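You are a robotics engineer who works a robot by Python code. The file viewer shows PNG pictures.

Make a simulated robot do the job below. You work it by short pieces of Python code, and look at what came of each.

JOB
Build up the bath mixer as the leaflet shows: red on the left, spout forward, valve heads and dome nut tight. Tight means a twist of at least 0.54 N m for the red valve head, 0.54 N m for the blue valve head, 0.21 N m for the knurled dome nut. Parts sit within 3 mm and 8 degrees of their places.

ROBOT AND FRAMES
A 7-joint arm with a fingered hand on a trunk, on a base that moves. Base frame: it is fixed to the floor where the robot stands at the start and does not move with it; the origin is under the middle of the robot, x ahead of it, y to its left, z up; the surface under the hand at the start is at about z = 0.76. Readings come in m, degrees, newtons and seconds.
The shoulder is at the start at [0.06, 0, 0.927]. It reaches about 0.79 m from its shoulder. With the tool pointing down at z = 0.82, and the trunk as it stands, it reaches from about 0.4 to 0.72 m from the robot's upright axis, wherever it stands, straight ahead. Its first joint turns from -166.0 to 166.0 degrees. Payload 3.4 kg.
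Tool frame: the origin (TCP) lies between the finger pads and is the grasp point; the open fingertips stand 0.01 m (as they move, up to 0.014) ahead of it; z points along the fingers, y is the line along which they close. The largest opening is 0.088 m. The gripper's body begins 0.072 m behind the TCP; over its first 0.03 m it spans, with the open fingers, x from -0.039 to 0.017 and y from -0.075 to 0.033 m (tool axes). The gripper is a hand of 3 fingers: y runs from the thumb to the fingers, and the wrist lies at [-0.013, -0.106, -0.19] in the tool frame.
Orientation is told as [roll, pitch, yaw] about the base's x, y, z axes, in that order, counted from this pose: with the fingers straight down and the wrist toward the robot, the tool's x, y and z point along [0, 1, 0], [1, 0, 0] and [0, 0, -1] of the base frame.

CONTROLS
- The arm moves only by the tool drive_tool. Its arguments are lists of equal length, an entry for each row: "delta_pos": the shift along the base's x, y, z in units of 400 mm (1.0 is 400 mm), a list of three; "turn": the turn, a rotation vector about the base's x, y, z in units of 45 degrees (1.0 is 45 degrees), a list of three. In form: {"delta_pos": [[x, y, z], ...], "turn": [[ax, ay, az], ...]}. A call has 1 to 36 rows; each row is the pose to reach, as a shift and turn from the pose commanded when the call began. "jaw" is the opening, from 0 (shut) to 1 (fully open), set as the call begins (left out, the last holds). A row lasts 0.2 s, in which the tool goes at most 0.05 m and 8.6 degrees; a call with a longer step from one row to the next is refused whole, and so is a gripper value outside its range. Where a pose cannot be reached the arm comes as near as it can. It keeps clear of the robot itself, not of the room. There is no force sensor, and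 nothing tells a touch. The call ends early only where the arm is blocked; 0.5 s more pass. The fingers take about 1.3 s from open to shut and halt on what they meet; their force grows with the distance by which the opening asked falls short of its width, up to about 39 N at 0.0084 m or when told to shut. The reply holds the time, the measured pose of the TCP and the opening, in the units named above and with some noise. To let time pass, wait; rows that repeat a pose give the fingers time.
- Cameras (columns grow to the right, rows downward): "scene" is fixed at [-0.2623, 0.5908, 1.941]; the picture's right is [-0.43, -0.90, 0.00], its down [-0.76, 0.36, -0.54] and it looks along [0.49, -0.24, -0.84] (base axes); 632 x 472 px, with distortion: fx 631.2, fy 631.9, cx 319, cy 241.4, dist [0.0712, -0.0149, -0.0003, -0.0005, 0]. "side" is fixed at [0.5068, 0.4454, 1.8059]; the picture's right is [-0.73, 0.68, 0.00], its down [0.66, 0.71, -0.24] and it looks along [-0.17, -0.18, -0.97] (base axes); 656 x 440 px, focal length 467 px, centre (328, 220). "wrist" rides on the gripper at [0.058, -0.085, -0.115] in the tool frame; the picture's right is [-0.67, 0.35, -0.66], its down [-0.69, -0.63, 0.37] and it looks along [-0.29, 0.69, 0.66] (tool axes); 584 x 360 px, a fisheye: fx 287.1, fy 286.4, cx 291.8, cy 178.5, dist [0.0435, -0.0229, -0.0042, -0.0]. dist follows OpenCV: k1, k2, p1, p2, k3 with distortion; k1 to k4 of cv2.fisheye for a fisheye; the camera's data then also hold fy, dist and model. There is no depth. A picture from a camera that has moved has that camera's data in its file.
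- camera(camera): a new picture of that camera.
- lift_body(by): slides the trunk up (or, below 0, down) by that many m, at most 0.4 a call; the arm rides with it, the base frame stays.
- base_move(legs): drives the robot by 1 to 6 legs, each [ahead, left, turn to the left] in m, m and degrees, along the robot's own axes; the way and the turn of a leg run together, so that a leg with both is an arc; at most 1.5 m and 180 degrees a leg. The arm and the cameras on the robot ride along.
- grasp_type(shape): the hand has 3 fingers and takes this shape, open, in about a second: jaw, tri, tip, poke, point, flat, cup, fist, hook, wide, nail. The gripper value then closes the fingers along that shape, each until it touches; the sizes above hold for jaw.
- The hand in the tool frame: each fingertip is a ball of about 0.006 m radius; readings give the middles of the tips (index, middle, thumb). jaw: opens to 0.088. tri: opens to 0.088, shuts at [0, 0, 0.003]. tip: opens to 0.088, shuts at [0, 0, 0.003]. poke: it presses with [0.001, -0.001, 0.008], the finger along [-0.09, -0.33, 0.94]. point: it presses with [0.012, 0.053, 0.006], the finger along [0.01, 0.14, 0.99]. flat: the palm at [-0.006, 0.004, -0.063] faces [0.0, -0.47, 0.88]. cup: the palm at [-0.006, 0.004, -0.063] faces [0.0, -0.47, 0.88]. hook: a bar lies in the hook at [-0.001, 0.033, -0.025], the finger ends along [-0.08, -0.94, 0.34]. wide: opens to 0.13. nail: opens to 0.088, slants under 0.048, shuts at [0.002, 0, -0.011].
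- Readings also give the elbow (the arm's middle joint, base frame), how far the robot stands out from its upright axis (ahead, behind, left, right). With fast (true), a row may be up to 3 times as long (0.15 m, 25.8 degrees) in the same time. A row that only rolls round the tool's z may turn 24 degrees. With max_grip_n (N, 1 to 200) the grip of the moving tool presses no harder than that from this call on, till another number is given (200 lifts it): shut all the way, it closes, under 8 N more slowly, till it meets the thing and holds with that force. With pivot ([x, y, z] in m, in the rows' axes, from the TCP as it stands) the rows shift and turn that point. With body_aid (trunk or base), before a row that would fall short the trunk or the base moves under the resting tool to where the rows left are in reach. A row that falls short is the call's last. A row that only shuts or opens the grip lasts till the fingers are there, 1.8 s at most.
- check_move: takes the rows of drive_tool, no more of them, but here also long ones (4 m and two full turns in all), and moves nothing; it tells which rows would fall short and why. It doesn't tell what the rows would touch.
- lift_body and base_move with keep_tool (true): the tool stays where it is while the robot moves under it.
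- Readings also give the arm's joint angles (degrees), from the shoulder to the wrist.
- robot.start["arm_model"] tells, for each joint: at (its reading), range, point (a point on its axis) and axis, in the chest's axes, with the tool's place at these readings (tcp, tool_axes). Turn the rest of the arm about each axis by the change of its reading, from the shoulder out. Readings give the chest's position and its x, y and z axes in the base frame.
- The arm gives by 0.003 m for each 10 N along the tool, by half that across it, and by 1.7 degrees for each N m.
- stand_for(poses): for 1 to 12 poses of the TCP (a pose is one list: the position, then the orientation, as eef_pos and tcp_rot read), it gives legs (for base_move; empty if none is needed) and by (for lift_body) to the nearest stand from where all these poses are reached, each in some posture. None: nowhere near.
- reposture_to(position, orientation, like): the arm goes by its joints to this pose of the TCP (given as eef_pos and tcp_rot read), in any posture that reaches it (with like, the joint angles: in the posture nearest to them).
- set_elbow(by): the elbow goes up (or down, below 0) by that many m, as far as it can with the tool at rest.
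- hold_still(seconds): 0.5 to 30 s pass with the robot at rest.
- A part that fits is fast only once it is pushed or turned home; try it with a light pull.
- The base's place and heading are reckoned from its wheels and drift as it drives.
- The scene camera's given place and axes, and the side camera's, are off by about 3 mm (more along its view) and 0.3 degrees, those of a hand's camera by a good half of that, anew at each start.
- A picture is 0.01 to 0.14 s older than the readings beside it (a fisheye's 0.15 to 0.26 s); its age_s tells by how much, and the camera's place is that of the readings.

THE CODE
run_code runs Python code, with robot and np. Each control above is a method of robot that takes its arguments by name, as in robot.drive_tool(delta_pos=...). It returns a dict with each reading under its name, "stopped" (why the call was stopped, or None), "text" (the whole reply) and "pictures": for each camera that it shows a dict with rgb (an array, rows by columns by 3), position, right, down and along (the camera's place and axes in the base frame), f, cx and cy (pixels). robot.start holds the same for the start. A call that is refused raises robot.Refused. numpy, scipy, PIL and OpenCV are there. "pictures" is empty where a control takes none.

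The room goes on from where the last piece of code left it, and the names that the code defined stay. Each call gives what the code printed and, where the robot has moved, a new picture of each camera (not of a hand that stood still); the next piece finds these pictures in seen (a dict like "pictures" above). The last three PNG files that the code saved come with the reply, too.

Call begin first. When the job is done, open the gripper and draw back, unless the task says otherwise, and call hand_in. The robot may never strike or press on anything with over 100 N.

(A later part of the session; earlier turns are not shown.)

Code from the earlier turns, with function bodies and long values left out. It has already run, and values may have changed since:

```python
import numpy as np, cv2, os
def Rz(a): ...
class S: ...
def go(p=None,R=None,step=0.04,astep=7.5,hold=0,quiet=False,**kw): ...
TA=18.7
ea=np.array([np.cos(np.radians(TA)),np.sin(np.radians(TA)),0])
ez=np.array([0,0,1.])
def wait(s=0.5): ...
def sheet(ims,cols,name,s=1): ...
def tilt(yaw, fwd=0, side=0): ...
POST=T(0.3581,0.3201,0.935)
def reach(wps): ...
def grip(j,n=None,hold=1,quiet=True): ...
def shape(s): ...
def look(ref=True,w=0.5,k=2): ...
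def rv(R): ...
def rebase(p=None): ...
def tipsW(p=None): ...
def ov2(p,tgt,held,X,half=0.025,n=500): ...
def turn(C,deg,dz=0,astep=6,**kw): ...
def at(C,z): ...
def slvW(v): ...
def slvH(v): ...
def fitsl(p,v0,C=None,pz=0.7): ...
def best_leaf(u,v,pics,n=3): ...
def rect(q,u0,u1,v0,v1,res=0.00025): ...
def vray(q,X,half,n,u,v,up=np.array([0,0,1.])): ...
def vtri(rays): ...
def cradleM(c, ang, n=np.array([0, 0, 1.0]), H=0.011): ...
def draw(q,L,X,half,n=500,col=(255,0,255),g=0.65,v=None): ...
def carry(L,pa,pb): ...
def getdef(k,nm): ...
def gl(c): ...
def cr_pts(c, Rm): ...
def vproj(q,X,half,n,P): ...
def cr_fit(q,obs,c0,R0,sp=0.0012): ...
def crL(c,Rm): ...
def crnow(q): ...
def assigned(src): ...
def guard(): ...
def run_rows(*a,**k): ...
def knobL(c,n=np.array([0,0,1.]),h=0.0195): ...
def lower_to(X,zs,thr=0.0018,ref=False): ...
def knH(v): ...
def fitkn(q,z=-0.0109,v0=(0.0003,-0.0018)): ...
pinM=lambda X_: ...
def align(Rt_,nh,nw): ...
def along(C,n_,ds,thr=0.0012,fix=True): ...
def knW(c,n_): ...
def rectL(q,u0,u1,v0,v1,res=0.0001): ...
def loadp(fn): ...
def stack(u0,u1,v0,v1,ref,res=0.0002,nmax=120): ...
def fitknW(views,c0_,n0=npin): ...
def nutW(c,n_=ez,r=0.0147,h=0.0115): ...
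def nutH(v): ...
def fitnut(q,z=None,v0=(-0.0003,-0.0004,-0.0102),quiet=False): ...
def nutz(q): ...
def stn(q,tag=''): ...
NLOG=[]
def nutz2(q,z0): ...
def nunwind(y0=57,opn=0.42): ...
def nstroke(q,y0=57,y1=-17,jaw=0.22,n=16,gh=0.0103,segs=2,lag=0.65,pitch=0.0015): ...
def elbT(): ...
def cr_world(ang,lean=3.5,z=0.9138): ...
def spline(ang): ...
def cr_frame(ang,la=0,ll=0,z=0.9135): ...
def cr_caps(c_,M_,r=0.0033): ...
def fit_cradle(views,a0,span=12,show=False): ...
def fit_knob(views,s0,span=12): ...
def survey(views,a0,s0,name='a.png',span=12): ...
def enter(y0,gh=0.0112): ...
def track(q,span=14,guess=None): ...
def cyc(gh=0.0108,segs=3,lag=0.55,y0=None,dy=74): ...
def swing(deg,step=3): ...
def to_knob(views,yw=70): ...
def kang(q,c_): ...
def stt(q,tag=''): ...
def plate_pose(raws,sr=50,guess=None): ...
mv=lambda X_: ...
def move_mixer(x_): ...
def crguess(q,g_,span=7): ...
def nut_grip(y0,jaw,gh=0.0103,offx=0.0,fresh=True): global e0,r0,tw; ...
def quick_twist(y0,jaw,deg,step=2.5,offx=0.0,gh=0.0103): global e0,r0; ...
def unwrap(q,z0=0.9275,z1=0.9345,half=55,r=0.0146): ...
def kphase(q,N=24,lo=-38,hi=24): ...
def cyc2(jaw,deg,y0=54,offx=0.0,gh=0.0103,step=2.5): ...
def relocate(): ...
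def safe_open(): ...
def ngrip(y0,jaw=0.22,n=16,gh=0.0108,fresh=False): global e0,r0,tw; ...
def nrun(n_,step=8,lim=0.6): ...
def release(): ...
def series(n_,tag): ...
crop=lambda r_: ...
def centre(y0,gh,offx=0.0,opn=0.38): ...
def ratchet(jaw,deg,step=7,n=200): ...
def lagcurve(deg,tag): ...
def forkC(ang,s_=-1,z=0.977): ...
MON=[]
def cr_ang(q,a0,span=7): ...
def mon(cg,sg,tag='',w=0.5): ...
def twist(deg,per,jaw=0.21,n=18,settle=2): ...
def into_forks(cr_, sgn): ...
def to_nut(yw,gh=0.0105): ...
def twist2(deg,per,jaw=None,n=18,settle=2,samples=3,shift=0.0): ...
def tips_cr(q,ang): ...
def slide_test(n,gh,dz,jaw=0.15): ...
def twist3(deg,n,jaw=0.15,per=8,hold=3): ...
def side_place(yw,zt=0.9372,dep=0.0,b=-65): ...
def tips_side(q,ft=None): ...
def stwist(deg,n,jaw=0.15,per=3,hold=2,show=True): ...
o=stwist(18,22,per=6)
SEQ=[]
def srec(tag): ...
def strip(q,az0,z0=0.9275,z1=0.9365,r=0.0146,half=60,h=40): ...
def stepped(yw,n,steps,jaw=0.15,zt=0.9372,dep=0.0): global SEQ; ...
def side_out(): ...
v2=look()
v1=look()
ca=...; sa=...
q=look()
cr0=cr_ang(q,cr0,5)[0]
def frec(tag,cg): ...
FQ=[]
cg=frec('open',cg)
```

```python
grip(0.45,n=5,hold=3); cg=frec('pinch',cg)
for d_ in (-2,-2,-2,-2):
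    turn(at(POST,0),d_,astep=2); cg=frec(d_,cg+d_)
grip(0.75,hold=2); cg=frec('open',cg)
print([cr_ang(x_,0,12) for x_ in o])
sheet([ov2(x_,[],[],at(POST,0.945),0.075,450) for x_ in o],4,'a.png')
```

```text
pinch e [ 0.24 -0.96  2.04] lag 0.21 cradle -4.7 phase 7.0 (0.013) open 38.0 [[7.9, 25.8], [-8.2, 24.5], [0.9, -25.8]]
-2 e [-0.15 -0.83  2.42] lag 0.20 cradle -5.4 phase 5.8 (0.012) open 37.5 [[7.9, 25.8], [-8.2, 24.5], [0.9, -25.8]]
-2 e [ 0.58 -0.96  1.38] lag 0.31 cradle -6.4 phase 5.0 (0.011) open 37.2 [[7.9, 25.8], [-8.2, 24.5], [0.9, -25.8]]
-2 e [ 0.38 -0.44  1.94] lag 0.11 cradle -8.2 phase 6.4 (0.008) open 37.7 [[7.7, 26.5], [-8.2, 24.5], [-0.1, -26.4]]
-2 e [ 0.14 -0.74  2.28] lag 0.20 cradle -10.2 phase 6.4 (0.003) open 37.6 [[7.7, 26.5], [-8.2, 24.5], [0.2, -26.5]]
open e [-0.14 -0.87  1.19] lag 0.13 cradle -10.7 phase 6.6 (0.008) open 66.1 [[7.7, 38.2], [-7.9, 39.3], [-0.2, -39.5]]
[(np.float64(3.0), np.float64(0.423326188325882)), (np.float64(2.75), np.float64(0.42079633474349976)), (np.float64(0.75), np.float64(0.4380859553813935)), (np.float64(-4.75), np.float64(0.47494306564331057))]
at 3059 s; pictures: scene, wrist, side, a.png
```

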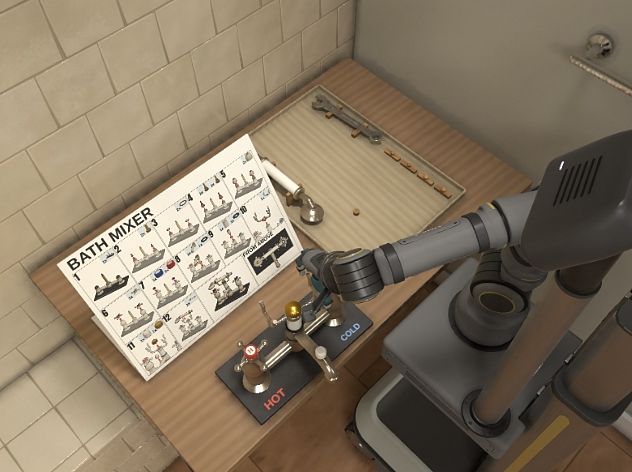

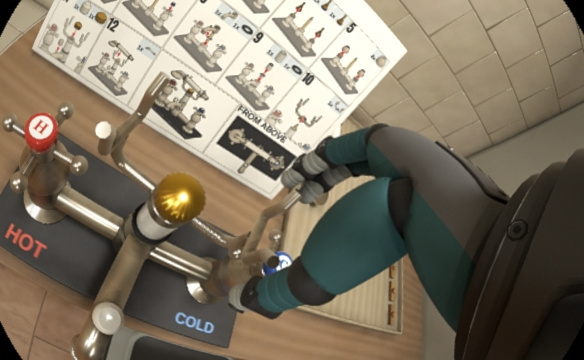

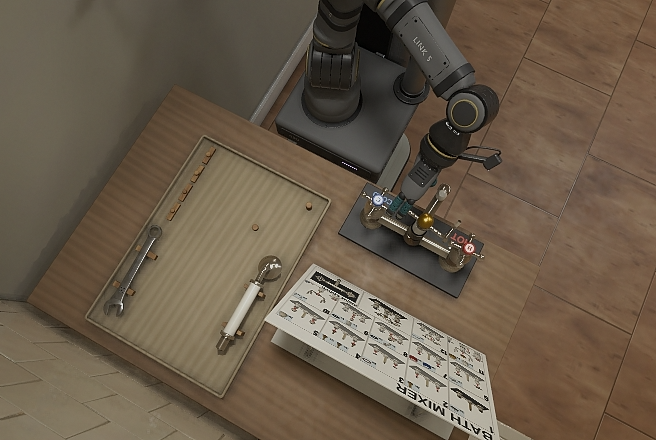

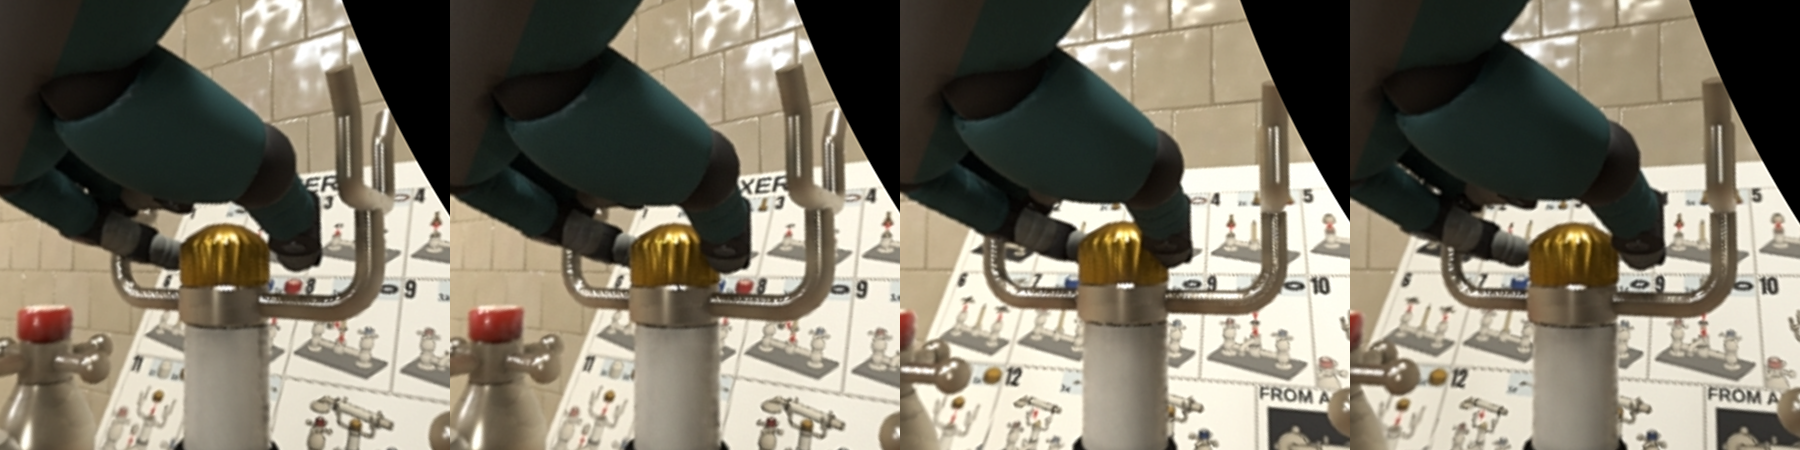

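```python
grip(0.45,n=5,hold=3); cg=frec('pinch',cg)
for it in range(5):
    d_=float(np.clip(-3.0-cg,-3,3))
    if abs(d_)<0.7: break
    turn(at(POST,0),d_,astep=1.5); cg=frec(round(d_,1),cg+d_)
grip(0.75,hold=2); cg=frec('open',cg)
go(at(S.p,1.018),S.R,step=0.02,quiet=True); grip(0.42)
go(at(POST,1.018),tilt(45),quiet=True); v1=look()
go(at(POST,1.018)-0.01*ea,tilt(70),quiet=True); v2=look()
print(survey([v1,v2],cg,-5,span=5),S.last['joint angles'])
```

```text
pinch e [ 0.39 -0.78  1.81] lag 0.19 cradle -10.9 phase 7.2 (0.006) open 39.7 [[8.4, 26.8], [-7.4, 26.5], [0.2, -26.7]]
3.0 e [-0.18 -0.79  1.75] lag -0.11 cradle -10.4 phase -7.1 (0.003) open 40.1 [[8.4, 26.8], [-7.4, 26.5], [-0.1, -28.6]]
3.0 e [-1.27 -0.34  1.82] lag -0.09 cradle -7.9 phase -5.9 (0.009) open 40.5 [[8.4, 26.8], [-7.4, 26.5], [-0.1, -28.6]]
3.0 e [-0.61 -0.83  1.45] lag -0.13 cradle -4.9 phase -2.4 (0.005) open 40.4 [[8.4, 26.8], [-7.4, 26.5], [-0.1, -28.6]]
1.9 e [-0.06 -0.85  1.57] lag -0.06 cradle -2.5 phase -1.1 (0.008) open 40.3 [[8.4, 26.8], [-7.4, 26.5], [-0.1, -28.6]]
open e [-0.34 -0.62  0.88] lag -0.08 cradle -2.5 phase -0.5 (0.005) open 68.0 [[8.6, 39.1], [-8.0, 38.4], [0.5, -39.5]]
cradle ang -1.9 lean a 0.1 l 0.5 score 0.50
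spout ang -4.3 r 79.4 knob z 882.4 score 0.82
(array([-1.9022,  0.0914,  0.5362]), np.float64(-4.343379681150839), array([0.1432, 0.3943, 0.8824])) [-37.3, -15.3, 15.2, 107.6, 3.4, 50.2, 0.8]
at 3074 s; pictures: scene, wrist, side, a.png
```

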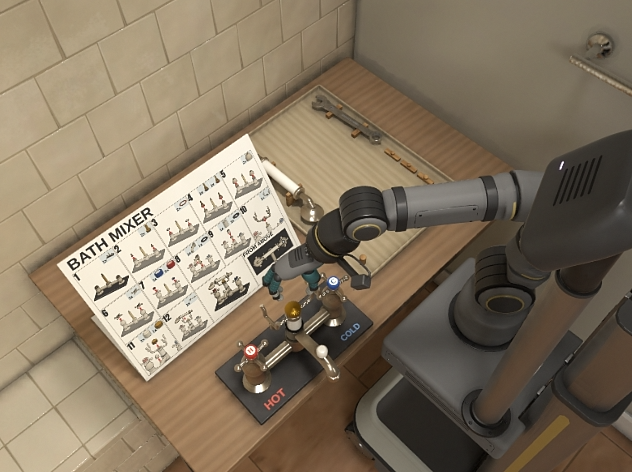

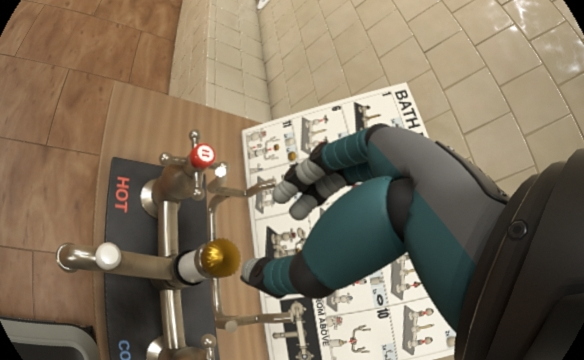

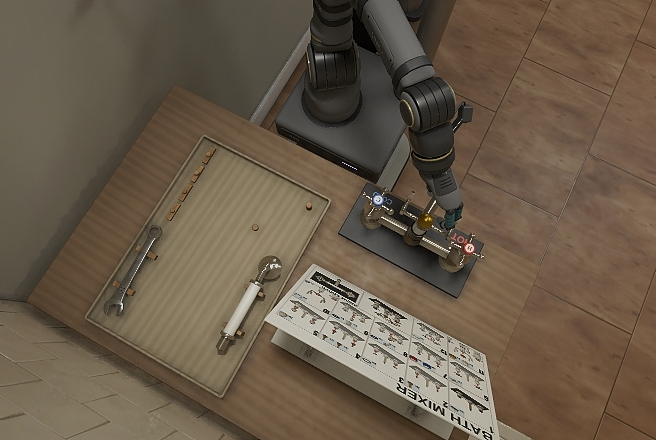

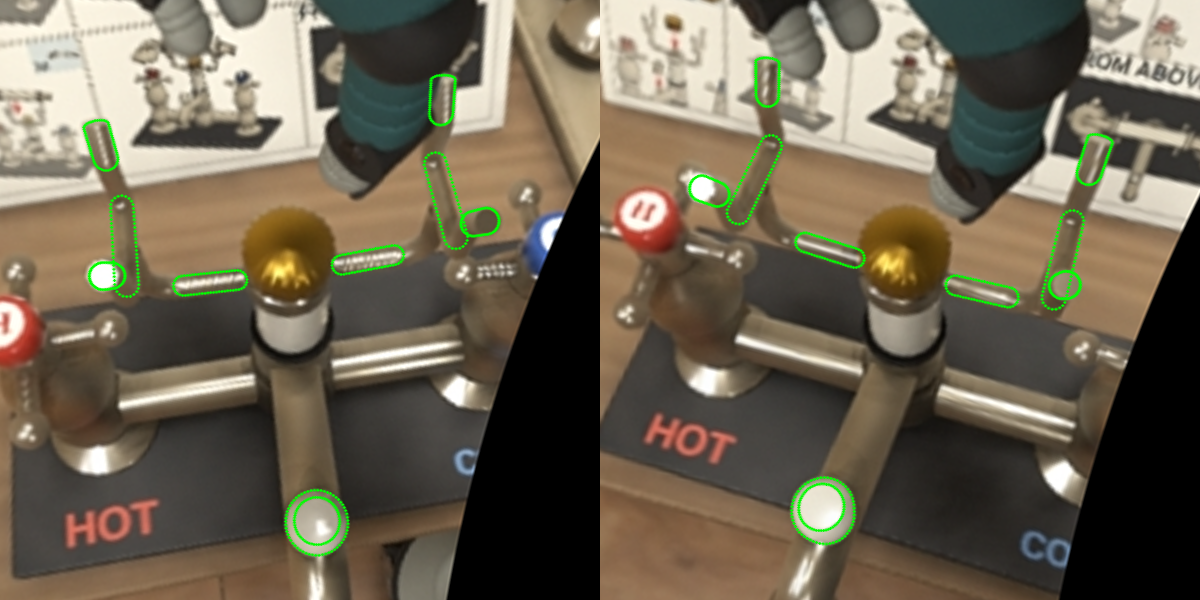

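```python
kb,kn,p=to_knob([v1,v2])
grip(0.14,n=10); q=look(); an,c=kang(q,kb)
for it in range(3):
    d_=-0.7-an
    if abs(d_)<0.4: break
    q,e_=swing(d_*0.85,step=1.5); wait(1.0); q=look(); c=at(POST,c[2])+Rz(d_*0.8)@(at(c,0)-at(POST,0)); an,c=kang(q,c)
grip(0.35,hold=2); q=look(); an,c=kang(q,c)
go(at(S.p,1.015),S.R,step=0.02,quiet=True); grip(0.42)
go(at(POST,1.018)-0.01*ea,tilt(70),quiet=True); v2=look()
go(at(POST,1.018),tilt(42),quiet=True); v1=look()
print(survey([v1,v2],cr_ang(v2,1,8)[0],an,span=4)); S.cra=S.cr[0]
q=enter(42,0.0125); print('phase',kphase(q)); K4=q
go(at(S.p,1.03),S.R,step=0.02,quiet=True)
```

```text
knob bottom [0.2614 0.3275 0.8827] top [0.2623 0.3278 0.8997] lean a,l deg [2.9 1.1] 0.477
 servo [0.07 0.7  0.36] [-0.04  0.14  0.24] 57
 servo [-0.22 -0.25 -0.21] [-0.01  0.23 -0.25] 57
  knob ang -4.20 z 882.1 s 0.48
swing 2.974259812700338 [ 0.5  1.8 -0. ] [ 0.14 -0.21  0.26] 0.015
  knob ang -1.97 z 881.9 s 0.47
swing 1.0820825270642023 [ 0.5  1.2 -0.1] [ 0.07 -0.2   0.29] 0.0145
  knob ang -0.84 z 882.1 s 0.47
  knob ang -0.70 z 882.3 s 0.47
cradle ang -0.3 lean a 0.1 l 0.6 score 0.50
spout ang -1.0 r 79.5 knob z 882.5 score 0.81
(array([-0.2693,  0.1361,  0.6346]), np.float64(-0.9612544801747022), array([0.1444, 0.3898, 0.8825]))
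open: nut z 927.45 x 0.1 s 0.53
phase (np.float64(-0.16516679407067753), np.float64(0.021836243544395745), 25)
at 3100 s; pictures: scene, wrist, side, a.png
```

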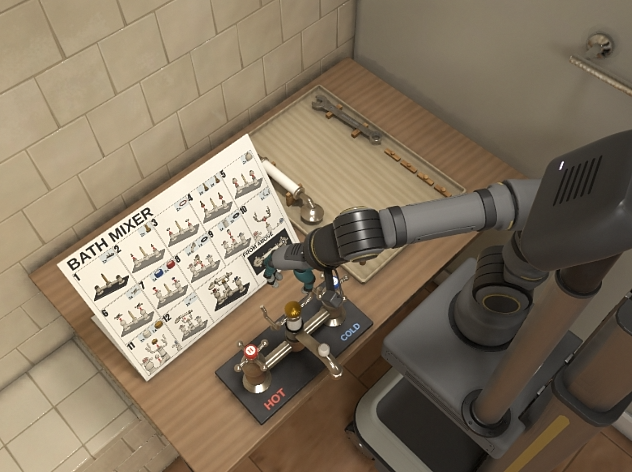

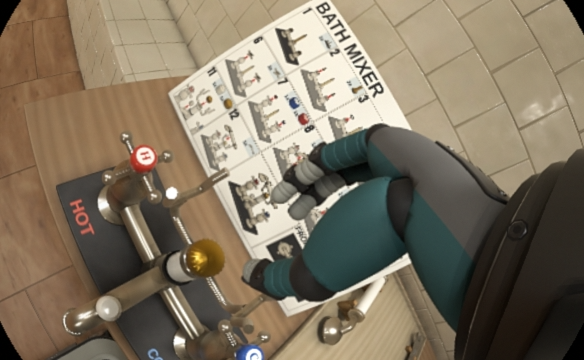

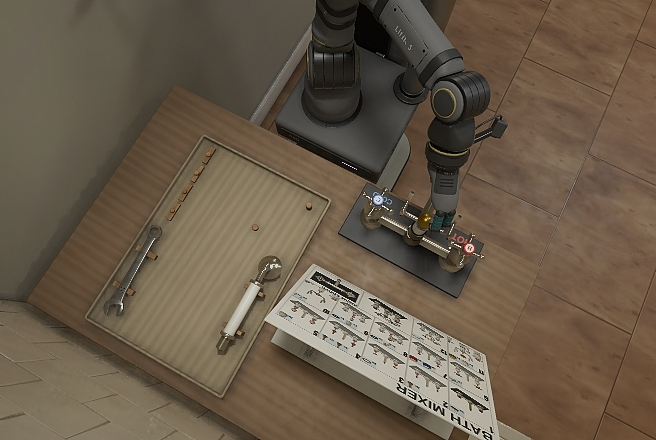

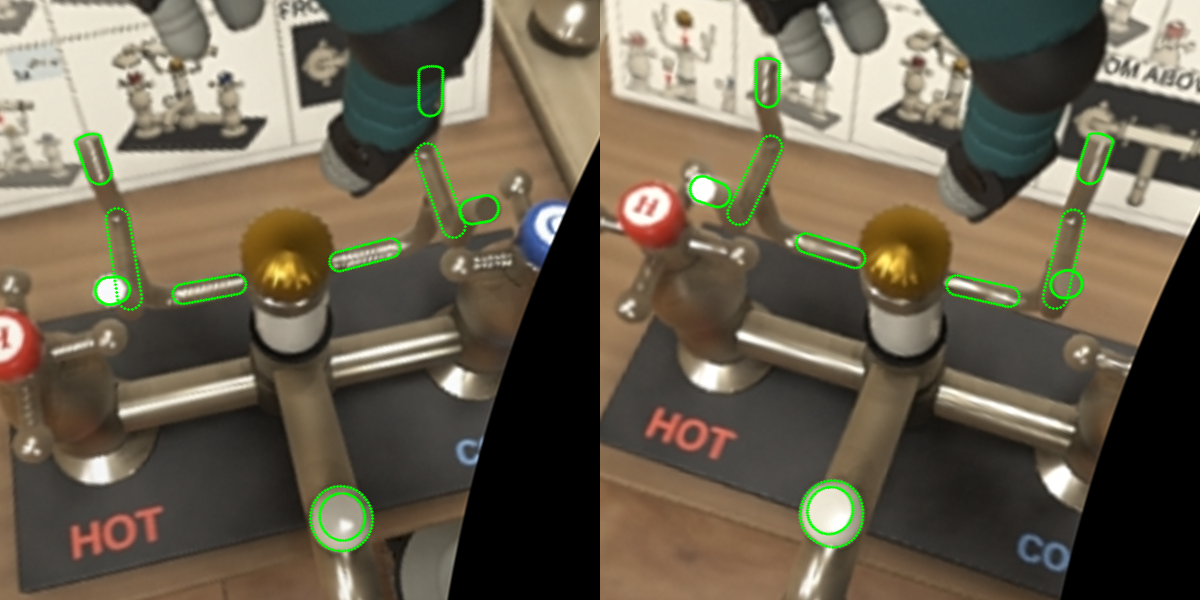

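```python
def side_in(yw=106):
    shape('tip'); grip(0.40,n=200)
    Rs=tilt(yw,0,-65); P=at(POST,0.9375)-0.003*Rs[:,2]; pre=P-0.05*Rs[:,2]+0.01*ez
    wps=[(at(POST,1.04),tilt(yw)),(at(POST,1.04)-0.02*ea,tilt(yw,0,-35)),(at(pre,1.03),Rs),(pre,Rs),(P,Rs),(P,Rz(-12)@Rs)]
    r_=reach(wps); assert r_[0],r_[1]
    for w_ in wps[:3]: go(*w_,quiet=True,astep=6)
    rebase(look()); go(pre,Rs,step=0.02,quiet=True); rebase(look())
    go(P-0.02*Rs[:,2]+0.002*ez,Rs,step=0.012,quiet=True); rebase(look()); print(S.last['joint angles'])
def srec(tag):
    q=look(); e_=(q['tool'][0]-S.p)*1000; fw=np.array([S.R[0,2],S.R[1,2],0]); fw/=np.linalg.norm(fw)
    SEQ.append(q); print(tag,'t %.1f'%S.last['time_s'],'lag %.2f'%rv(q['tool'][1]@S.R.T)[2],'fwd %.1f side %.1f up %.1f'%(e_@fw,e_@np.cross(ez,fw),e_[2]),'open %.1f'%(S.last['opening']*1000),tips_side(q),'phase %.1f'%kphase(q)[0],'cr %.1f'%cr_ang(q,S.cra,8)[0])
side_in(106)
stepped(108,20,[-2.5]*4,dep=0.0)
```

```text
[-26.9, -29.3, 47.3, 142.1, -86.9, 21.0, 45.5]
free t 3115.2 lag -0.09 fwd 0.0 side 0.0 up 0.0 open 35.8 [[0.0, 23.8, 936.6], [-1.0, -24.2, 937.5]] phase -3.4 cr 0.5
0 t 3116.9 lag -0.34 fwd 1.9 side -0.5 up 2.0 open 24.7 [[0.5, 16.6, 934.7], [0.4, -18.0, 939.1]] phase -2.5 cr 0.5
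-2.5 t 3118.2 lag 0.17 fwd 1.8 side -0.5 up 1.7 open 24.8 [[0.4, 16.6, 934.4], [-0.5, -17.7, 937.1]] phase -2.5 cr 0.7
-5.0 t 3119.3 lag 0.31 fwd 2.0 side 0.1 up 2.3 open 24.0 [[0.5, 17.2, 934.9], [0.3, -18.7, 937.6]] phase -3.0 cr 0.5
-7.5 t 3120.6 lag 0.36 fwd 1.6 side -0.2 up 2.5 open 24.4 [[-0.6, 17.4, 934.4], [0.5, -19.1, 936.7]] phase -2.4 cr 2.0
-10.0 t 3121.8 lag 0.60 fwd 1.3 side 0.2 up 3.0 open 24.4 [[-0.5, 16.4, 934.8], [-1.4, -17.8, 935.7]] phase -3.3 cr 0.2
open t 3123.9 lag 0.32 fwd 0.2 side 0.2 up -0.1 open 36.7 [[-0.2, 24.7, 937.2], [-0.3, -24.2, 937.4]] phase -3.7 cr 0.2
at 3124 s; pictures: scene, wrist, side, a.png
```

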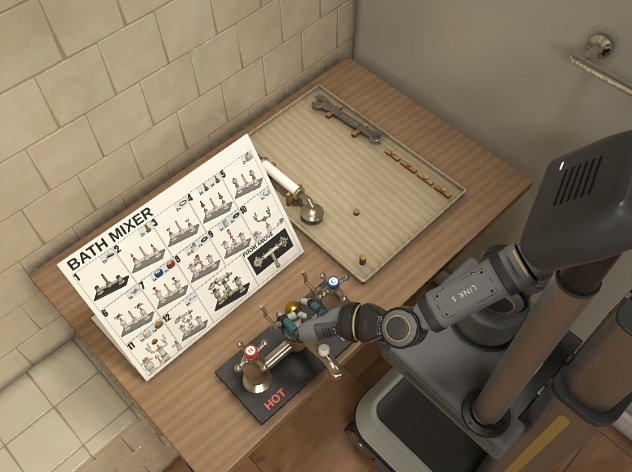

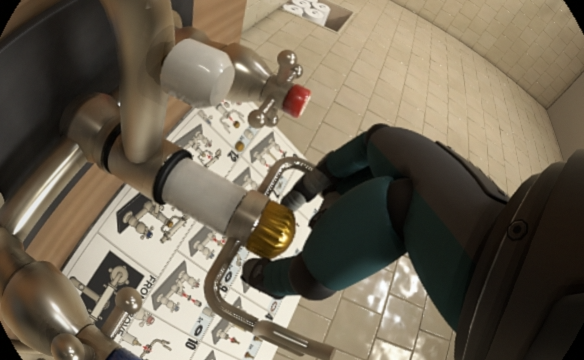

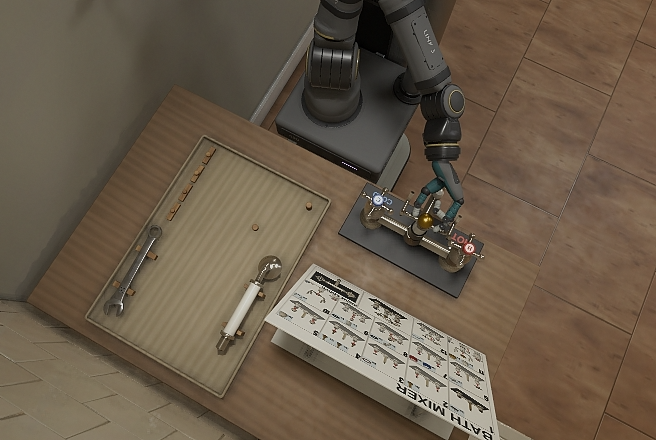

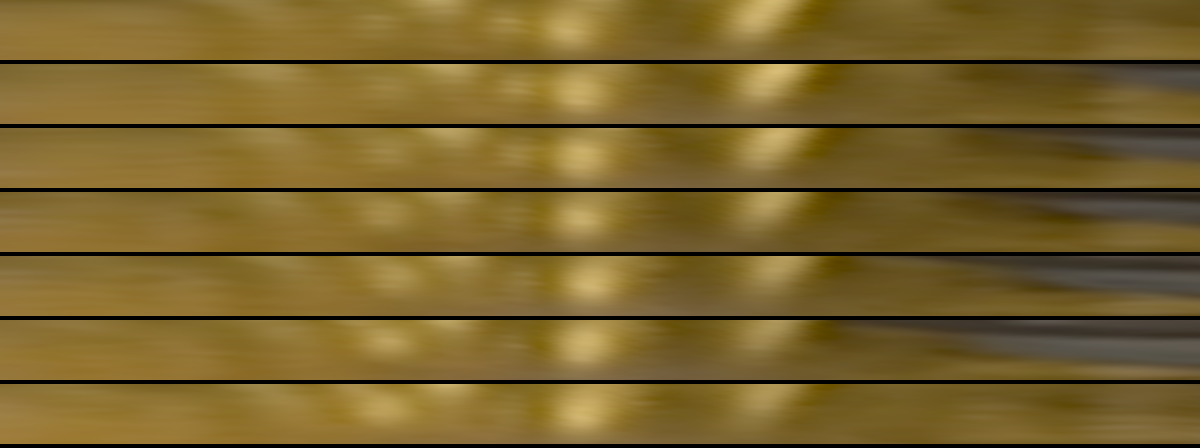

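```python
print(NLOG[:3],len(NLOG),NLOG[-6:])
stepped(107,30,[-2.5]*4,dep=0.0008,zt=0.9378)
```

```text
[np.float64(0.9315224584579468), np.float64(0.9313334820196033), np.float64(0.9308642026945949)] 18 [np.float64(0.9282767405554653), np.float64(0.9278077633902431), np.float64(0.928263293838501), np.float64(0.927989334076643), np.float64(0.9275137501284481), np.float64(0.9274150728702546)]
free t 3125.8 lag 0.15 fwd 0.2 side -0.5 up -0.2 open 36.5 [[0.7, 24.0, 938.0], [0.4, -24.9, 937.9]] phase -3.6 cr 0.2
0 t 3127.5 lag 0.11 fwd 1.6 side -1.0 up -0.3 open 22.3 [[1.9, 16.6, 937.7], [1.6, -18.6, 937.7]] phase -3.0 cr 0.5
-2.5 t 3128.8 lag 0.11 fwd 1.7 side -0.7 up 0.2 open 21.9 [[2.0, 16.9, 938.2], [1.6, -18.4, 938.7]] phase -3.1 cr 1.0
-5.0 t 3130.0 lag 0.23 fwd 1.5 side -0.4 up -0.4 open 21.1 [[2.6, 17.0, 938.2], [1.5, -18.1, 938.2]] phase -4.0 cr -0.3
-7.5 t 3131.1 lag 0.77 fwd 1.7 side -0.3 up -0.3 open 21.7 [[2.5, 16.1, 937.7], [1.6, -18.0, 938.3]] phase -4.0 cr -0.8
-10.0 t 3132.3 lag 0.27 fwd 3.8 side -0.9 up -0.3 open 21.1 [[3.5, 14.6, 938.5], [4.1, -16.8, 937.7]] phase -4.6 cr -0.8
open t 3134.2 lag 0.25 fwd 0.4 side -0.0 up 0.2 open 37.2 [[0.9, 25.1, 938.1], [1.2, -25.7, 938.3]] phase -4.9 cr -1.3
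at 3134 s; pictures: scene, wrist, side, a.png
```

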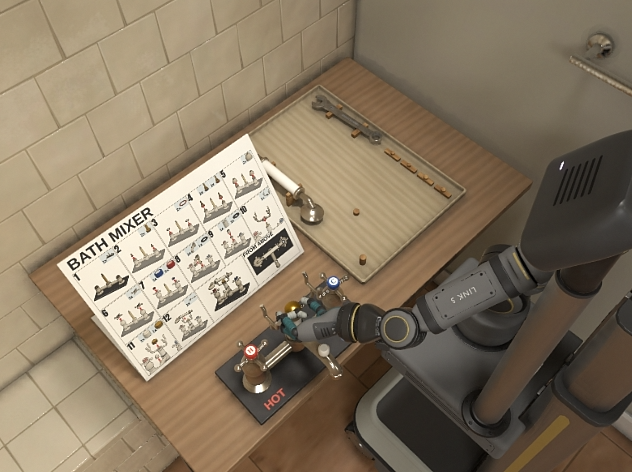

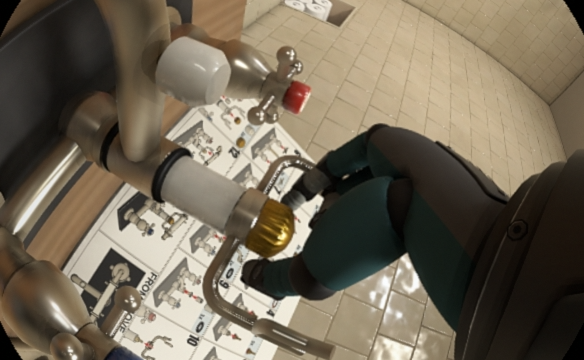

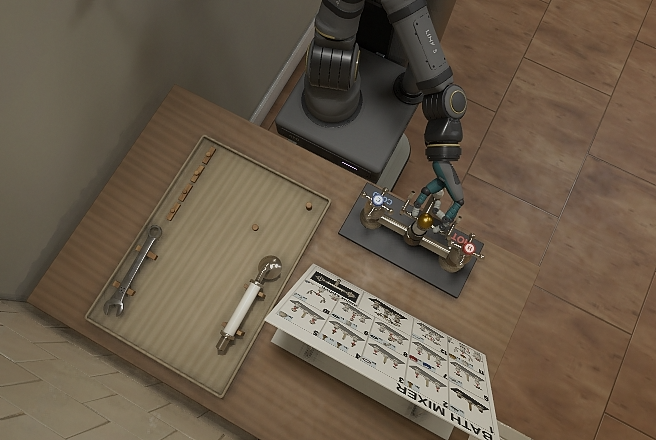

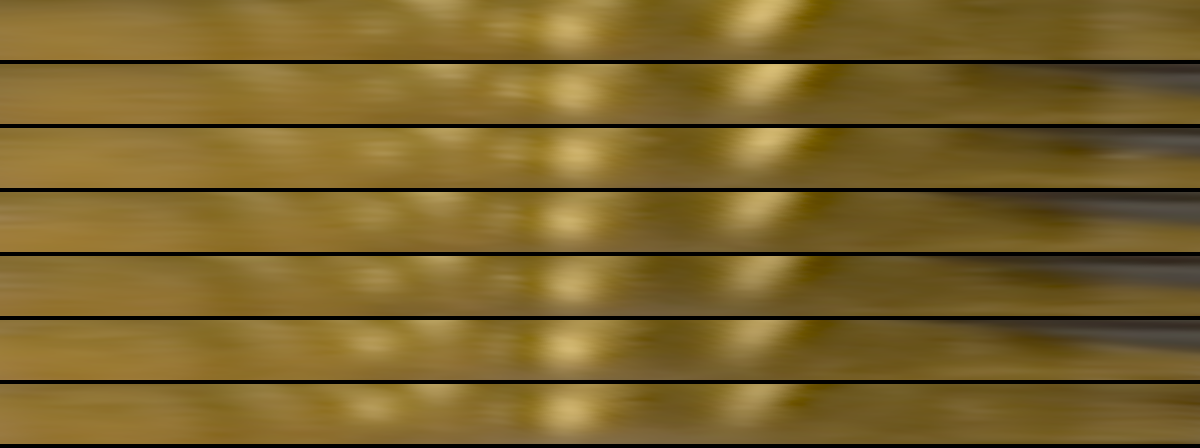

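```python
side_out(); shape('tri'); grip(0.42,n=200)
S.cra=-1.3
go(at(POST,1.015),tilt(42),quiet=True); print(S.last['joint angles'])
q=enter(42,0.0125); q=centre(42,0.0125,opn=0.42); print('cradle',cr_ang(q,-1.3,6))
def lowgrip(n=6,gh=0.0075,k=4,target=99):
    go(at(POST,S.nz+gh),S.R,quiet=True); qo=look()
    grip(0.15,n=n,hold=2)
    for i in range(k):
        qg=look(w=0.5,k=1); tw=(tipsW(qg)-at(POST,0))*1000; S.cra=cr_ang(qg,S.cra+1,8)[0]
        print('  open %.1f'%(S.last['opening']*1000),'r',np.hypot(tw[:,0],tw[:,1]).round(1),'z',tw[:,2].round(1),'de',((qg['tool'][0]-qo['tool'][0])*1000).round(1),'phase %.1f'%kphase(qg,24,-45,8)[0],'cradle',S.cra)
        if S.cra>target or S.last['fingertips'][2][1]>-0.013: break
    safe_open(); go(at(POST,S.nz+0.0125),S.R,quiet=True); q=look(); S.cra=cr_ang(q,S.cra+1,8)[0]; print('free: phase %.1f cradle %.1f'%(kphase(q)[0],S.cra)); return q
q=lowgrip()
```

```text
[-58.6, -8.0, -13.0, 96.7, 21.9, 61.8, -41.6]
[-46.6, -11.0, 14.4, 104.2, -22.3, 58.0, 45.4]
open: nut z 927.07 x 0.1 s 0.55
phase -1.8 (0.019) nut z 927.2 x 0.1 post in tool [ 0.3 -0.4 12.9]
cradle (np.float64(-2.3), np.float64(0.5098653078079224))
  open 20.4 r [16.  18.  17.6] z [933.7 933.9 935. ] de [ 1.2 -1.9  2.1] phase 0.1 cradle -0.8000000000000007
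  open 21.0 r [15.2 17.8 17.2] z [933.8 933.9 934.8] de [ 1.1 -1.8  2. ] phase 4.2 cradle 7.949999999999999
  open 20.6 r [15.4 17.8 17.1] z [933.8 933.8 934.8] de [ 1.  -1.6  1.9] phase 6.1 cradle 5.199999999999999
  open 21.0 r [15.3 17.6 18.1] z [933.9 934.  934.9] de [ 0.8 -1.5  2.2] phase 6.6 cradle 5.199999999999999
free: phase 5.6 cradle 2.4
at 3162 s; pictures: scene, wrist, side
```

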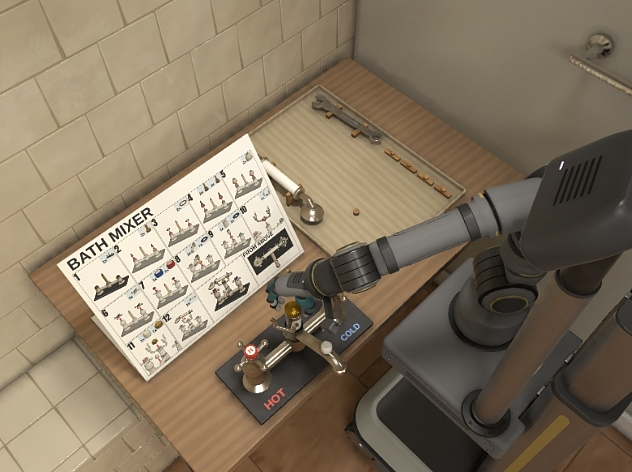

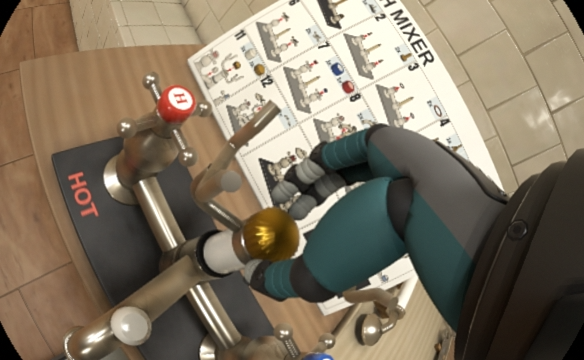

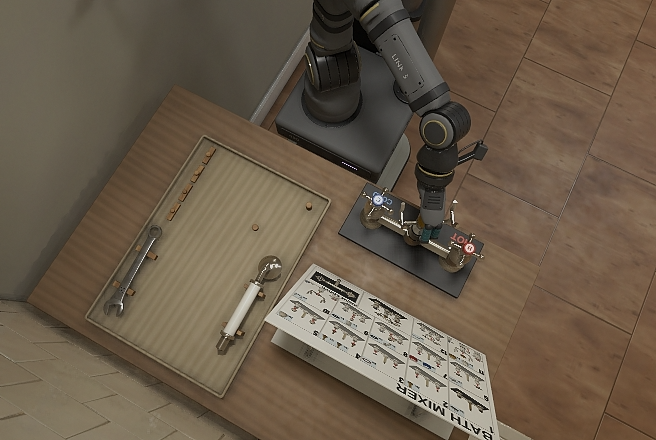

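```python
print(cr_ang(q,25,30))
go(at(S.p,1.018),S.R,step=0.015,quiet=True); v1=look()
go(at(POST,1.018)-0.01*ea,tilt(70),quiet=True); v2=look()
ca=cr_ang(v2,25,30)[0]
print(survey([v1,v2],ca,5,span=9)); S.cra=S.cr[0]
```

```text
(np.float64(2.25), np.float64(0.356572288274765))
cradle ang 30.3 lean a 0.3 l -0.2 score 0.46
spout ang 3.9 r 79.5 knob z 882.7 score 0.81
(array([30.3052,  0.3139, -0.2393]), np.float64(3.914048462710769), array([0.1468, 0.3834, 0.8827]))
at 3166 s; pictures: scene, wrist, side, a.png
```

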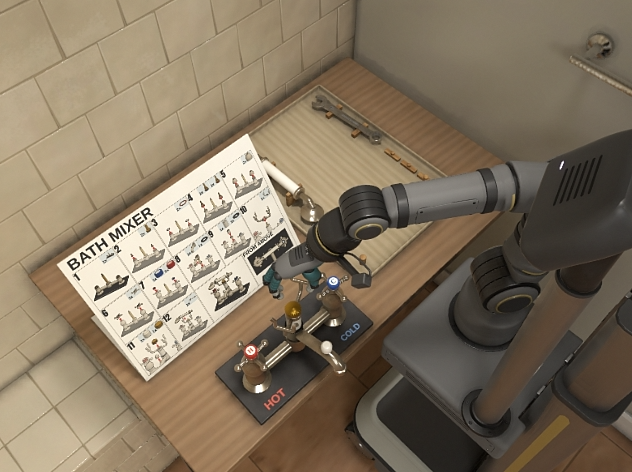

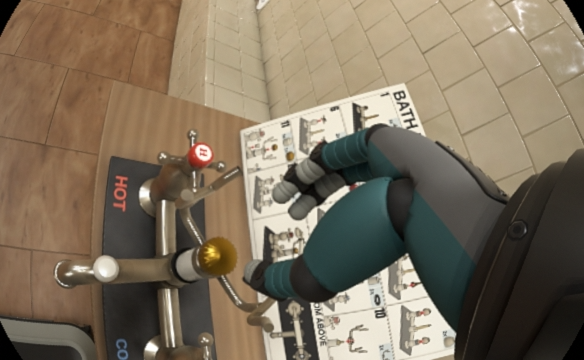

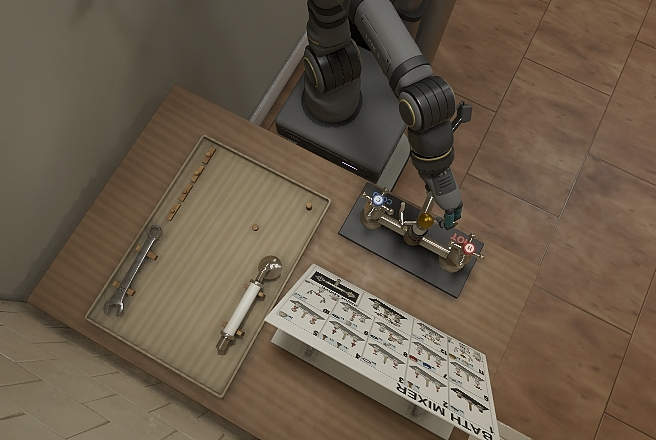

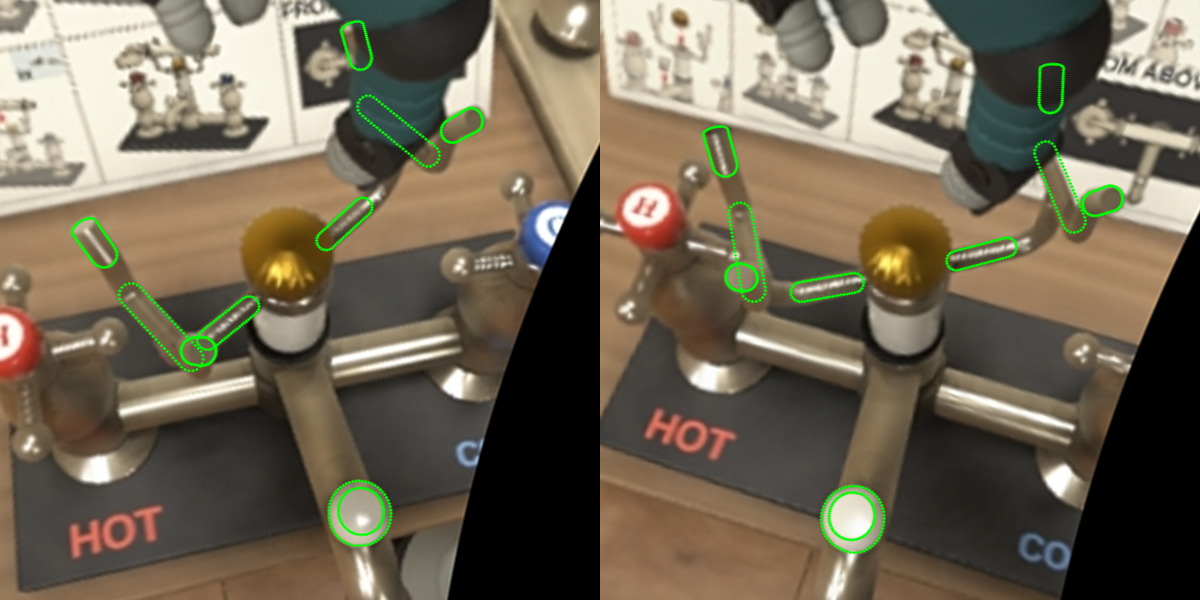

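```python
cr0=30.3
grip(0.85,n=200)
go(forkC(cr0,z=1.012),tilt(TA+cr0),quiet=True); q=look(); rebase(q); print(S.last['joint angles'])
go(forkC(cr0,z=0.992),tilt(TA+cr0),step=0.02,quiet=True); q=look(); rebase(q); cr0=cr_ang(q,cr0,5)[0]; print('cradle',cr0)
go(forkC(cr0,z=0.977)-0.002*tilt(TA+cr0)[:,1],tilt(TA+cr0),step=0.01,quiet=True)
FQ=[]; cg=frec('free',cr0)
grip(0.45,n=5,hold=3); cg=frec('pinch',cg)
for it in range(12):
    d_=float(np.clip(1.5-cg,-3.5,3.5))
    if d_>-0.6: break
    turn(at(POST,0),d_,astep=1.8); cg=frec(round(d_,1),cg+d_)
print(fit_knob([FQ[-1]],0,6)[0])
sheet([ov2(x_,[],[],at(POST,0.95),0.09,600) for x_ in (FQ[1],FQ[-1])],2,'a.png')
```

```text
[-46.4, -16.7, 5.0, 110.2, -14.7, 52.4, 27.0]
cradle 28.3
free e [-0.25 -0.45  0.44] lag 0.16 cradle 28.3 phase 6.0 (0.009) open 72.7 [[7.8, 42.6], [-7.2, 43.7], [-0.2, -44.2]]
pinch e [ 0.01 -0.29  0.39] lag 0.15 cradle 31.8 phase -6.5 (0.012) open 38.0 [[7.6, 24.8], [-8.2, 24.9], [-0.4, -25.2]]
-3.5 e [-0.74 -0.83  0.86] lag 0.12 cradle 26.8 phase 3.8 (0.008) open 39.7 [[6.5, 26.1], [-7.9, 25.7], [0.2, -27.4]]
-3.5 e [-0.16 -0.78  1.3 ] lag 0.08 cradle 24.1 phase 0.9 (0.008) open 39.7 [[6.9, 25.6], [-7.9, 25.7], [0.2, -27.4]]
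-3.5 e [-0.33 -0.77  0.99] lag 0.08 cradle 20.3 phase -3.4 (0.011) open 39.6 [[6.8, 26.0], [-7.9, 25.7], [0.2, -27.4]]
-3.5 e [-0.21 -0.7   0.76] lag 0.06 cradle 17.1 phase -6.6 (0.011) open 39.6 [[8.1, 25.5], [-7.9, 25.7], [0.2, -27.4]]
-3.5 e [-0.23 -0.79  0.63] lag 0.07 cradle 14.3 phase 5.9 (0.011) open 39.7 [[8.1, 25.5], [-7.9, 25.7], [0.2, -27.4]]
-3.5 e [ 0.29 -0.65 -0.14] lag 0.17 cradle 12.8 phase 5.4 (0.009) open 39.7 [[8.1, 25.5], [-7.9, 25.7], [0.2, -27.4]]
-3.5 e [ 0.36 -1.16 -0.95] lag 0.28 cradle 11.1 phase 4.7 (0.012) open 38.8 [[7.9, 25.6], [-7.9, 25.7], [0.2, -27.4]]
-3.5 e [ 0.49 -1.52 -2.21] lag 0.25 cradle 10.1 phase 6.1 (0.005) open 38.5 [[7.3, 23.9], [-7.9, 25.7], [0.2, -27.4]]
-3.5 e [-0.89 -1.09 -0.97] lag -0.04 cradle 11.6 phase -6.5 (0.007) open 38.6 [[7.5, 22.1], [-7.8, 26.1], [0.2, -27.4]]
-3.5 e [-0.23 -1.71  0.36] lag -0.07 cradle 13.1 phase -3.5 (0.004) open 39.0 [[5.9, 24.7], [-7.8, 26.1], [0.2, -27.4]]
-3.5 e [-0.45 -0.63  0.16] lag 0.03 cradle 12.8 phase -3.3 (0.007) open 39.0 [[5.9, 24.7], [-7.8, 26.1], [0.2, -27.4]]
-3.5 e [-0.59 -1.03  0.8 ] lag -0.07 cradle 13.1 phase -3.1 (0.009) open 39.0 [[5.9, 24.7], [-7.8, 26.1], [0.2, -27.4]]
spout ang 1.1 r 80.2 knob z 882.1 score 0.71
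1.0819088849511576
at 3192 s; pictures: scene, wrist, side, a.png
```

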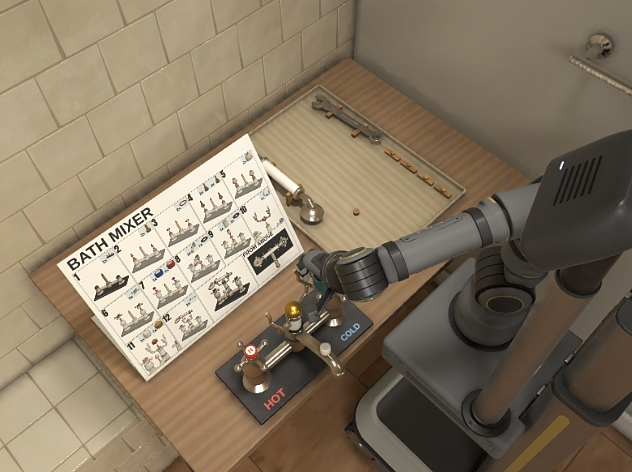

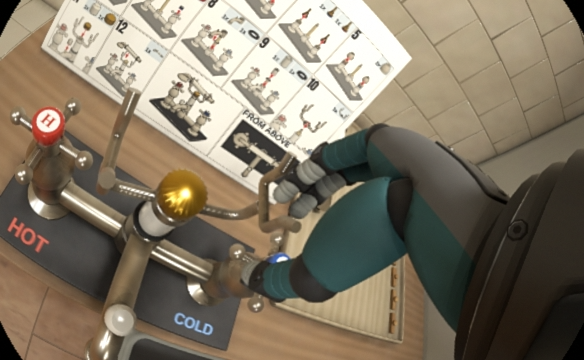

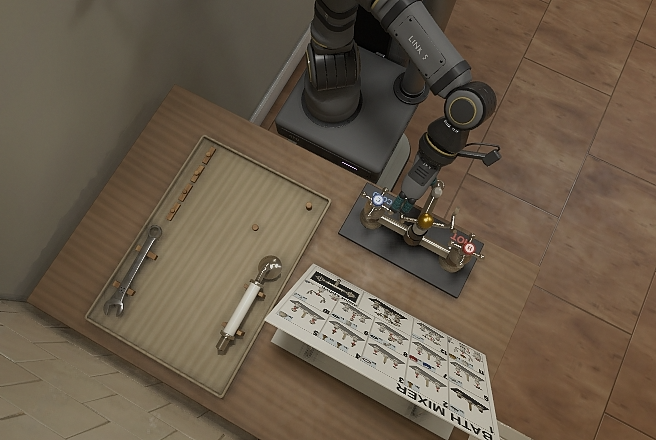

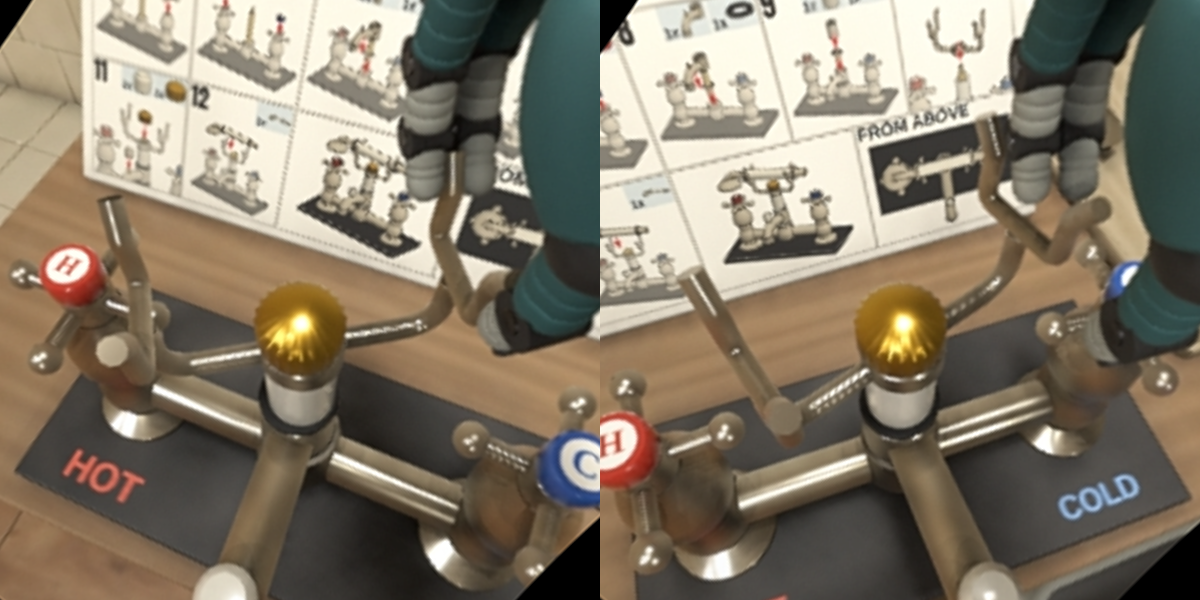

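```python
go(at(S.p,1.018),S.R,step=0.012,quiet=True); grip(0.42,n=200)
go(at(POST,1.018),tilt(45),quiet=True); v1=look()
go(at(POST,1.018)-0.01*ea,tilt(70),quiet=True); v2=look()
ca=cr_ang(v2,15,15)[0]
print(survey([v1,v2],ca,1,span=5)); S.cra=S.cr[0]
print(S.last['joint angles'],reach([(at(POST,1.005),tilt(108.7+S.cra)),(at(POST,0.972),tilt(108.7+S.cra)),(at(POST,0.972),tilt(100))]))
```

```text
cradle ang 16.8 lean a -0.2 l -0.3 score 0.51
spout ang 1.3 r 79.9 knob z 882.7 score 0.80
(array([16.8119, -0.2431, -0.3146]), np.float64(1.3223614168571596), array([0.145 , 0.3866, 0.8827]))
[-47.2, -14.9, 6.9, 107.7, -0.1, 50.3, 3.3] (True, 'every row is in reach\nfingertips at the last pose, as now bent (base frame): [[0.207, 0.436, 0.969], [0.222, 0.44, 0.968], [0.223, 0.389, 0.97]]')
at 3198 s; pictures: scene, wrist, side, a.png
```

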